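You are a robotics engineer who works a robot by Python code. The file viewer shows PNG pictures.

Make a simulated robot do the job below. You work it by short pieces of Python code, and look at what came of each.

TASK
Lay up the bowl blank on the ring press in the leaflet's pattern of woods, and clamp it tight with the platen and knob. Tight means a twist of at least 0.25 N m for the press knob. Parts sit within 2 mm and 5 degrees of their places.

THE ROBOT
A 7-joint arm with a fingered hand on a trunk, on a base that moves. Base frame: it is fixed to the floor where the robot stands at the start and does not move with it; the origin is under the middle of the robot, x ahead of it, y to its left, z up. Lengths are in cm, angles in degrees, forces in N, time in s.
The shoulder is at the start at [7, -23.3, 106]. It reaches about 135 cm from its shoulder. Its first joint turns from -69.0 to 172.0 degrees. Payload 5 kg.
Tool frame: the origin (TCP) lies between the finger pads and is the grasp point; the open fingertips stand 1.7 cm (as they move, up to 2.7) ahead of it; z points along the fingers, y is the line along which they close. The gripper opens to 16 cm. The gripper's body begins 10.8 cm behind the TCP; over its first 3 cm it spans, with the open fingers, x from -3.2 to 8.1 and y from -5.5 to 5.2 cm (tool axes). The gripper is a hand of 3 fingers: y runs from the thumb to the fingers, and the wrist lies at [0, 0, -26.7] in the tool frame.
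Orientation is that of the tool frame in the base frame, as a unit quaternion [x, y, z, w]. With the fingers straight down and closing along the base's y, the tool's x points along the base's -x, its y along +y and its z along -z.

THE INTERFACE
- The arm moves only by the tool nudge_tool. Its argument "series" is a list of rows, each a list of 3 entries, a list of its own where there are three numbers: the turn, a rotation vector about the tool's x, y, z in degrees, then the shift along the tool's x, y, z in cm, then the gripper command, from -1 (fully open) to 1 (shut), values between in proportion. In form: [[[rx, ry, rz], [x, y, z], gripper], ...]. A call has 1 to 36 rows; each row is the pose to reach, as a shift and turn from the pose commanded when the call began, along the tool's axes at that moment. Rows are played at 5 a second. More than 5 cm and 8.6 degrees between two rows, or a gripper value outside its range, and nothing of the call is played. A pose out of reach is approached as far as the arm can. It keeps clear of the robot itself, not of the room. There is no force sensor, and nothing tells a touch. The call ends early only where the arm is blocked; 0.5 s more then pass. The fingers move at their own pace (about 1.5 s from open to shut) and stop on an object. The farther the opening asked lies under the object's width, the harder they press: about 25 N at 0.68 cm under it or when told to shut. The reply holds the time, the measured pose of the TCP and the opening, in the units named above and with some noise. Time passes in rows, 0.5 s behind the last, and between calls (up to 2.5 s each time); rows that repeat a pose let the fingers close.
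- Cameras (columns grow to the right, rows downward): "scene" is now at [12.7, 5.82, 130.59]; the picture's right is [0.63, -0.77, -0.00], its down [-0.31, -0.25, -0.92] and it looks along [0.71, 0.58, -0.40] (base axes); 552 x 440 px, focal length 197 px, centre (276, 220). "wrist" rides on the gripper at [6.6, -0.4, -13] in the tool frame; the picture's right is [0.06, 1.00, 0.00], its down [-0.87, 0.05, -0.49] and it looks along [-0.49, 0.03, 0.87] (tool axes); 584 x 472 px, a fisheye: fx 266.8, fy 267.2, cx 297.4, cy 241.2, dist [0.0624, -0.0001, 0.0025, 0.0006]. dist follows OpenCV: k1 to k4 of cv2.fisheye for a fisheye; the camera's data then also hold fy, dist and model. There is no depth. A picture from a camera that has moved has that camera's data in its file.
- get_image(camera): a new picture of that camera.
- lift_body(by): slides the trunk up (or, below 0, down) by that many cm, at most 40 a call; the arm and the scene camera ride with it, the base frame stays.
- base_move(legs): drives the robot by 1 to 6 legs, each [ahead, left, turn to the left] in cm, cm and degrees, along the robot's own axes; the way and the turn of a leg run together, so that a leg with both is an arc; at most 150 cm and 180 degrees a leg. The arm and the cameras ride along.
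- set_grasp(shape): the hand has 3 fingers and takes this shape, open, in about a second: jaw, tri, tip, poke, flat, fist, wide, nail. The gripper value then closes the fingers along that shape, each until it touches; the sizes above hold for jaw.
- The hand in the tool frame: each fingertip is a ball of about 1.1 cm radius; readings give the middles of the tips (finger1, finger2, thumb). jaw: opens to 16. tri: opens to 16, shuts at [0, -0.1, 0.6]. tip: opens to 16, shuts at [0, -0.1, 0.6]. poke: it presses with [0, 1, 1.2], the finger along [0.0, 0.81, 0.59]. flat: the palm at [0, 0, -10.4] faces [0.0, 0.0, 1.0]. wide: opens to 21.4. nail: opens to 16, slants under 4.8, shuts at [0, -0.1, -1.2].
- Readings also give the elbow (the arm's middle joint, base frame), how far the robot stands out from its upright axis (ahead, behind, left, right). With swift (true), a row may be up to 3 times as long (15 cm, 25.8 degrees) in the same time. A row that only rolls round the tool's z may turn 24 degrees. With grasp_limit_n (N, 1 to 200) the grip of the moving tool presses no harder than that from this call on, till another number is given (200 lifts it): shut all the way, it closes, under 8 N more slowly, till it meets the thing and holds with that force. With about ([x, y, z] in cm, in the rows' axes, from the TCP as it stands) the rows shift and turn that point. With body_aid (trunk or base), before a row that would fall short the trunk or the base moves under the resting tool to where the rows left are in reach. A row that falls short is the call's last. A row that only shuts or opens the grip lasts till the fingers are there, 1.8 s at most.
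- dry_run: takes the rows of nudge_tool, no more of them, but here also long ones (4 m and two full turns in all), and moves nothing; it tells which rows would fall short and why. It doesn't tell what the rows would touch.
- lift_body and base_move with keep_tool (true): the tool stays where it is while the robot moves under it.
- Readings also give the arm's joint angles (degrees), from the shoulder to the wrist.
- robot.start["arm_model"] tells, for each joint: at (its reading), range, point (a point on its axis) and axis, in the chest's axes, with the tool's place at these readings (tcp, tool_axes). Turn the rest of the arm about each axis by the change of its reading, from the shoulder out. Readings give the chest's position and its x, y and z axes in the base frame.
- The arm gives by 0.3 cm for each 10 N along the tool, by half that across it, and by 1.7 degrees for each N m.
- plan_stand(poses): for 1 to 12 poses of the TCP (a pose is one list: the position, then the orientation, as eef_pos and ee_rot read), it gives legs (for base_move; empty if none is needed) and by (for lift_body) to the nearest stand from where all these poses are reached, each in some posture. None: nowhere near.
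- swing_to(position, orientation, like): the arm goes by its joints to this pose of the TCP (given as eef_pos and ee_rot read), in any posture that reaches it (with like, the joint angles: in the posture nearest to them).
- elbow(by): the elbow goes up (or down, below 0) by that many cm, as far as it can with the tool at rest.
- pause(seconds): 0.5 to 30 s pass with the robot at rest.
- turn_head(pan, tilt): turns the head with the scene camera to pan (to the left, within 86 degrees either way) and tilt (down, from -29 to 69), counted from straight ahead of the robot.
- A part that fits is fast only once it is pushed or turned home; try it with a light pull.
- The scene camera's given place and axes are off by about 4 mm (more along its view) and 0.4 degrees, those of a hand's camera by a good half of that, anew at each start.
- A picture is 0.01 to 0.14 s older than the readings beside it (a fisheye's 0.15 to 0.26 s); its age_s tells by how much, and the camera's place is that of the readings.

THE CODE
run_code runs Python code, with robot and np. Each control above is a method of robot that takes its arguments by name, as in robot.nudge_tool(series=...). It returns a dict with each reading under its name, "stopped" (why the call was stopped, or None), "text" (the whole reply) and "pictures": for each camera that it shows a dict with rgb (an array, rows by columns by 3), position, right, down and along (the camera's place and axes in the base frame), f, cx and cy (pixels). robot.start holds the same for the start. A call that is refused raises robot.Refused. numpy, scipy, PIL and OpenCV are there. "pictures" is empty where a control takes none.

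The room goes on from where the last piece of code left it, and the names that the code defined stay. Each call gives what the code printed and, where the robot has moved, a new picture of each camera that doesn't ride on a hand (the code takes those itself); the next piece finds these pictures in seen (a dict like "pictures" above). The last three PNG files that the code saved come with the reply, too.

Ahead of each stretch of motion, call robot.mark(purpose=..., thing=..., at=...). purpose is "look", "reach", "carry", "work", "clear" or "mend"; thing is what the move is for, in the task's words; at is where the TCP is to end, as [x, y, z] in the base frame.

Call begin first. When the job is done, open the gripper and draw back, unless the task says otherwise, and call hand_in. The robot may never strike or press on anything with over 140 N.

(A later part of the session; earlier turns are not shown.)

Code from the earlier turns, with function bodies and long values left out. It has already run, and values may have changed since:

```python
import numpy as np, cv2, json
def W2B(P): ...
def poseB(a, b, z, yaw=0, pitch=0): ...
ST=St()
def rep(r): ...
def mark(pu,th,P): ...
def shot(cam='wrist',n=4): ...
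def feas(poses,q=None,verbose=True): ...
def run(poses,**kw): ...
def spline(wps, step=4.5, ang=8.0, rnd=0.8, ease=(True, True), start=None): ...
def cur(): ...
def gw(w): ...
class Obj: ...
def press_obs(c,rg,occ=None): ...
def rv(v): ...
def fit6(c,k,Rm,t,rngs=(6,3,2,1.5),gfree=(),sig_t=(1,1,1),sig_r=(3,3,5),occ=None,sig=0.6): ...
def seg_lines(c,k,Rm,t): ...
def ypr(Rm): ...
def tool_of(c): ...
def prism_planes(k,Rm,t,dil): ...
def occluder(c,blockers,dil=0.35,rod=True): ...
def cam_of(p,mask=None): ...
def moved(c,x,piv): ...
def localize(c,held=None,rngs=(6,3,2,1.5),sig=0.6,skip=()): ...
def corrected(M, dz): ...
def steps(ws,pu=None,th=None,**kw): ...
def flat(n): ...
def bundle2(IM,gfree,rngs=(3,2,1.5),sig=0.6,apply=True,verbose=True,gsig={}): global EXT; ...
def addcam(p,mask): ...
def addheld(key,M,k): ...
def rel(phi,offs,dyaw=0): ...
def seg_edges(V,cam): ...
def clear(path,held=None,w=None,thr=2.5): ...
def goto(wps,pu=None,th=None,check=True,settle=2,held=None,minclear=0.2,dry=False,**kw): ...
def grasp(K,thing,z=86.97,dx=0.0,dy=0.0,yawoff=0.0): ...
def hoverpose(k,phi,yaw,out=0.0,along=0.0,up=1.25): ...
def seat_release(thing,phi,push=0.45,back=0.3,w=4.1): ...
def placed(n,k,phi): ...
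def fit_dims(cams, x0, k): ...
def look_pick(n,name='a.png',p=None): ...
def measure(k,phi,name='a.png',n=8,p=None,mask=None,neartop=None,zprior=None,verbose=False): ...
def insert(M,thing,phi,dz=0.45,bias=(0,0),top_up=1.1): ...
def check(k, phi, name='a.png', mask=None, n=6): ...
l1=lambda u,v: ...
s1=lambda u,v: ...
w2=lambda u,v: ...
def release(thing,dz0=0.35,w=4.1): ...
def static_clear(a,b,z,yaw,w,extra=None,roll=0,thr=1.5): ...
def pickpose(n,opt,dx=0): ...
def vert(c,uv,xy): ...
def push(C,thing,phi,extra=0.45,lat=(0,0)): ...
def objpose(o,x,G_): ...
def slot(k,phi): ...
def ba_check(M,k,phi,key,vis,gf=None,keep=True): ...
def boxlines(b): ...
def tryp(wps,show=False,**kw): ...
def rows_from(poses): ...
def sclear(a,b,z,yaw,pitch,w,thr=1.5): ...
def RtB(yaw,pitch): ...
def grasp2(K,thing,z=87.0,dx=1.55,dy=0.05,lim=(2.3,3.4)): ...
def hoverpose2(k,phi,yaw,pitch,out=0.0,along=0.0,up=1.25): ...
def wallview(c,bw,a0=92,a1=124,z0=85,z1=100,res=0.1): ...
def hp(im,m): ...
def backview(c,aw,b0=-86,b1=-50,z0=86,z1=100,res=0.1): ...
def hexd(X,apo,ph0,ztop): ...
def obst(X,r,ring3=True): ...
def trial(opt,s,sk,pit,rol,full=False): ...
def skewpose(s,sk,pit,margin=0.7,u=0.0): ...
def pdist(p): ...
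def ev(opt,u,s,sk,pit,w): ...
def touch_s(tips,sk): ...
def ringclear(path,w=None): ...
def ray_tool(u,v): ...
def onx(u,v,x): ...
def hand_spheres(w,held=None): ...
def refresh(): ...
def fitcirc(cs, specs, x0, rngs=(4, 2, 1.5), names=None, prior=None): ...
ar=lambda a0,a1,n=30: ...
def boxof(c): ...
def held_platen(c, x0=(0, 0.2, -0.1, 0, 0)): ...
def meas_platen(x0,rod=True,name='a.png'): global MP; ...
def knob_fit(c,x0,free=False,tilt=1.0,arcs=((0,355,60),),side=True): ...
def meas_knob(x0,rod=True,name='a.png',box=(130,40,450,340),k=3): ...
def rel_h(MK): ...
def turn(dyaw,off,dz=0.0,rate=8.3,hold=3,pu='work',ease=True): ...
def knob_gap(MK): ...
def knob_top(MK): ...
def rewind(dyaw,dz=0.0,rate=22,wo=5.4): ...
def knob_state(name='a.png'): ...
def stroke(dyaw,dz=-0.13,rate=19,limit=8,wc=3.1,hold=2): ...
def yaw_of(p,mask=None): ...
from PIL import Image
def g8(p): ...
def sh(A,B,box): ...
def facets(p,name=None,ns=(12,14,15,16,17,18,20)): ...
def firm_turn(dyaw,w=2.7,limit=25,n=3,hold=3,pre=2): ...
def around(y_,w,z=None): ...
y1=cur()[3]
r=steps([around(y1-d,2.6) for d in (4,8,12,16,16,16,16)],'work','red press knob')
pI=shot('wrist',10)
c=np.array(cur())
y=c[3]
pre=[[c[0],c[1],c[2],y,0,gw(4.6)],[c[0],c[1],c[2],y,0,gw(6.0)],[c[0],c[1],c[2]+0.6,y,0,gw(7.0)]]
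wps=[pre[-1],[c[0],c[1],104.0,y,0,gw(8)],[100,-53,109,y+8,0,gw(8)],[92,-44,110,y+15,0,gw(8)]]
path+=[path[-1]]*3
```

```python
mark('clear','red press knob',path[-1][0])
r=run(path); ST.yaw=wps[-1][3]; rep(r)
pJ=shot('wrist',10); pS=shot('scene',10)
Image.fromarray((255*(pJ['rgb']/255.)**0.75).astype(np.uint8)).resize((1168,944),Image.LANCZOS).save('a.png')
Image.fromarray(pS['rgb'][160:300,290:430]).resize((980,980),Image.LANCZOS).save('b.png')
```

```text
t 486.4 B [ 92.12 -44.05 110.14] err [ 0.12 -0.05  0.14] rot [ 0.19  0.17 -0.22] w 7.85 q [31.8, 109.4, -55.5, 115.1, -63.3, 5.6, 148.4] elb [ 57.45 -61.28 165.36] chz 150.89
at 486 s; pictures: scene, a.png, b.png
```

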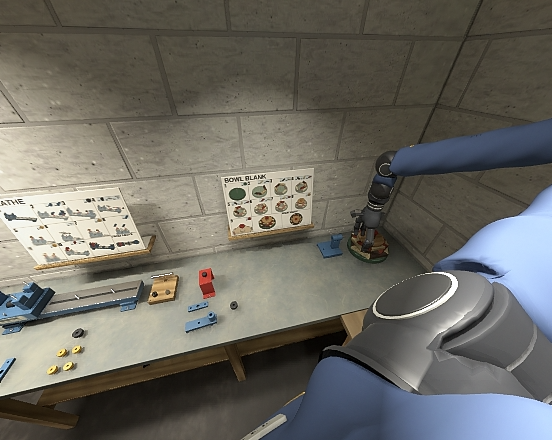

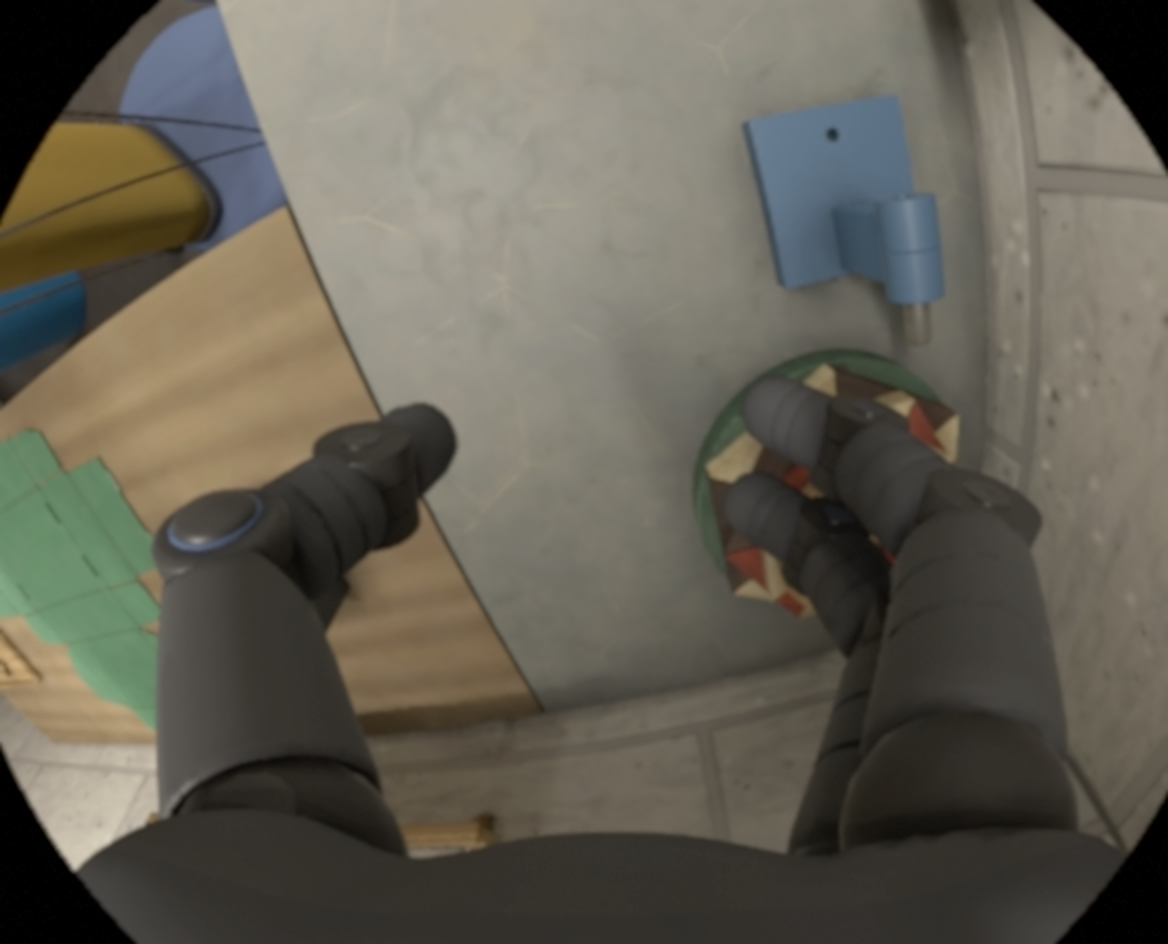

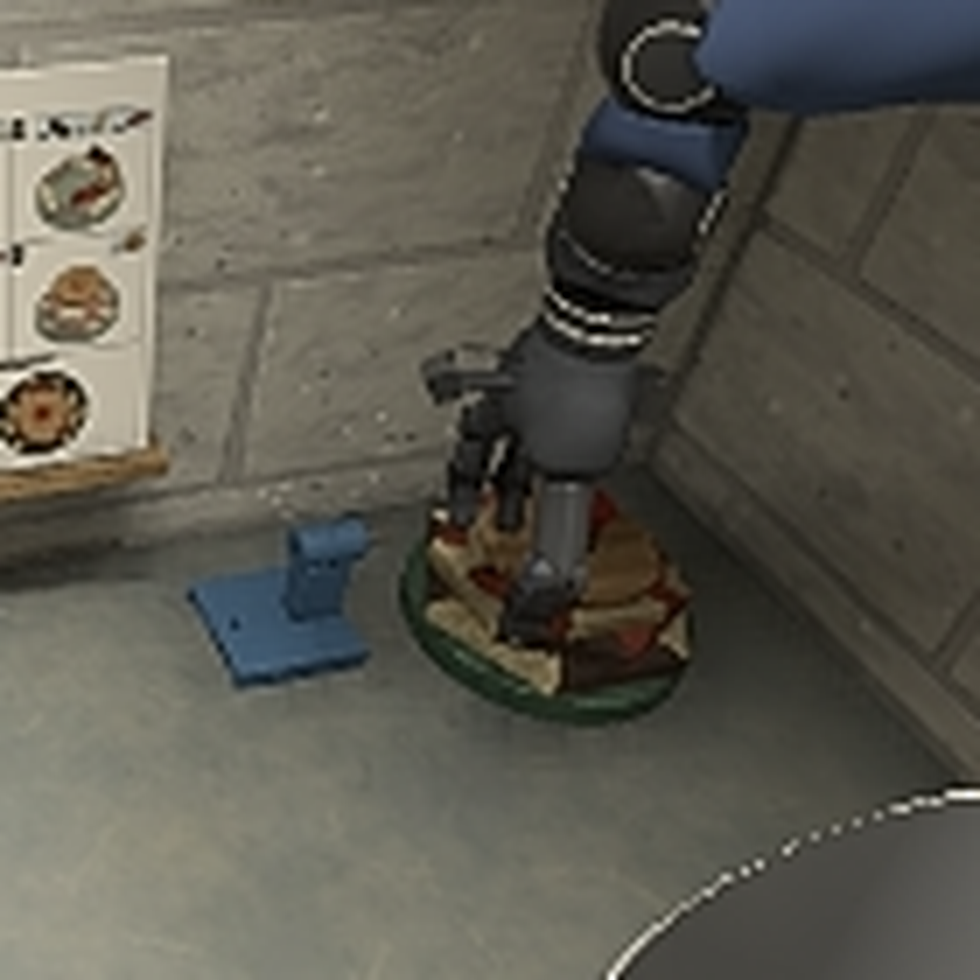

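Request:
hand_in()

```text
Handed in.
```

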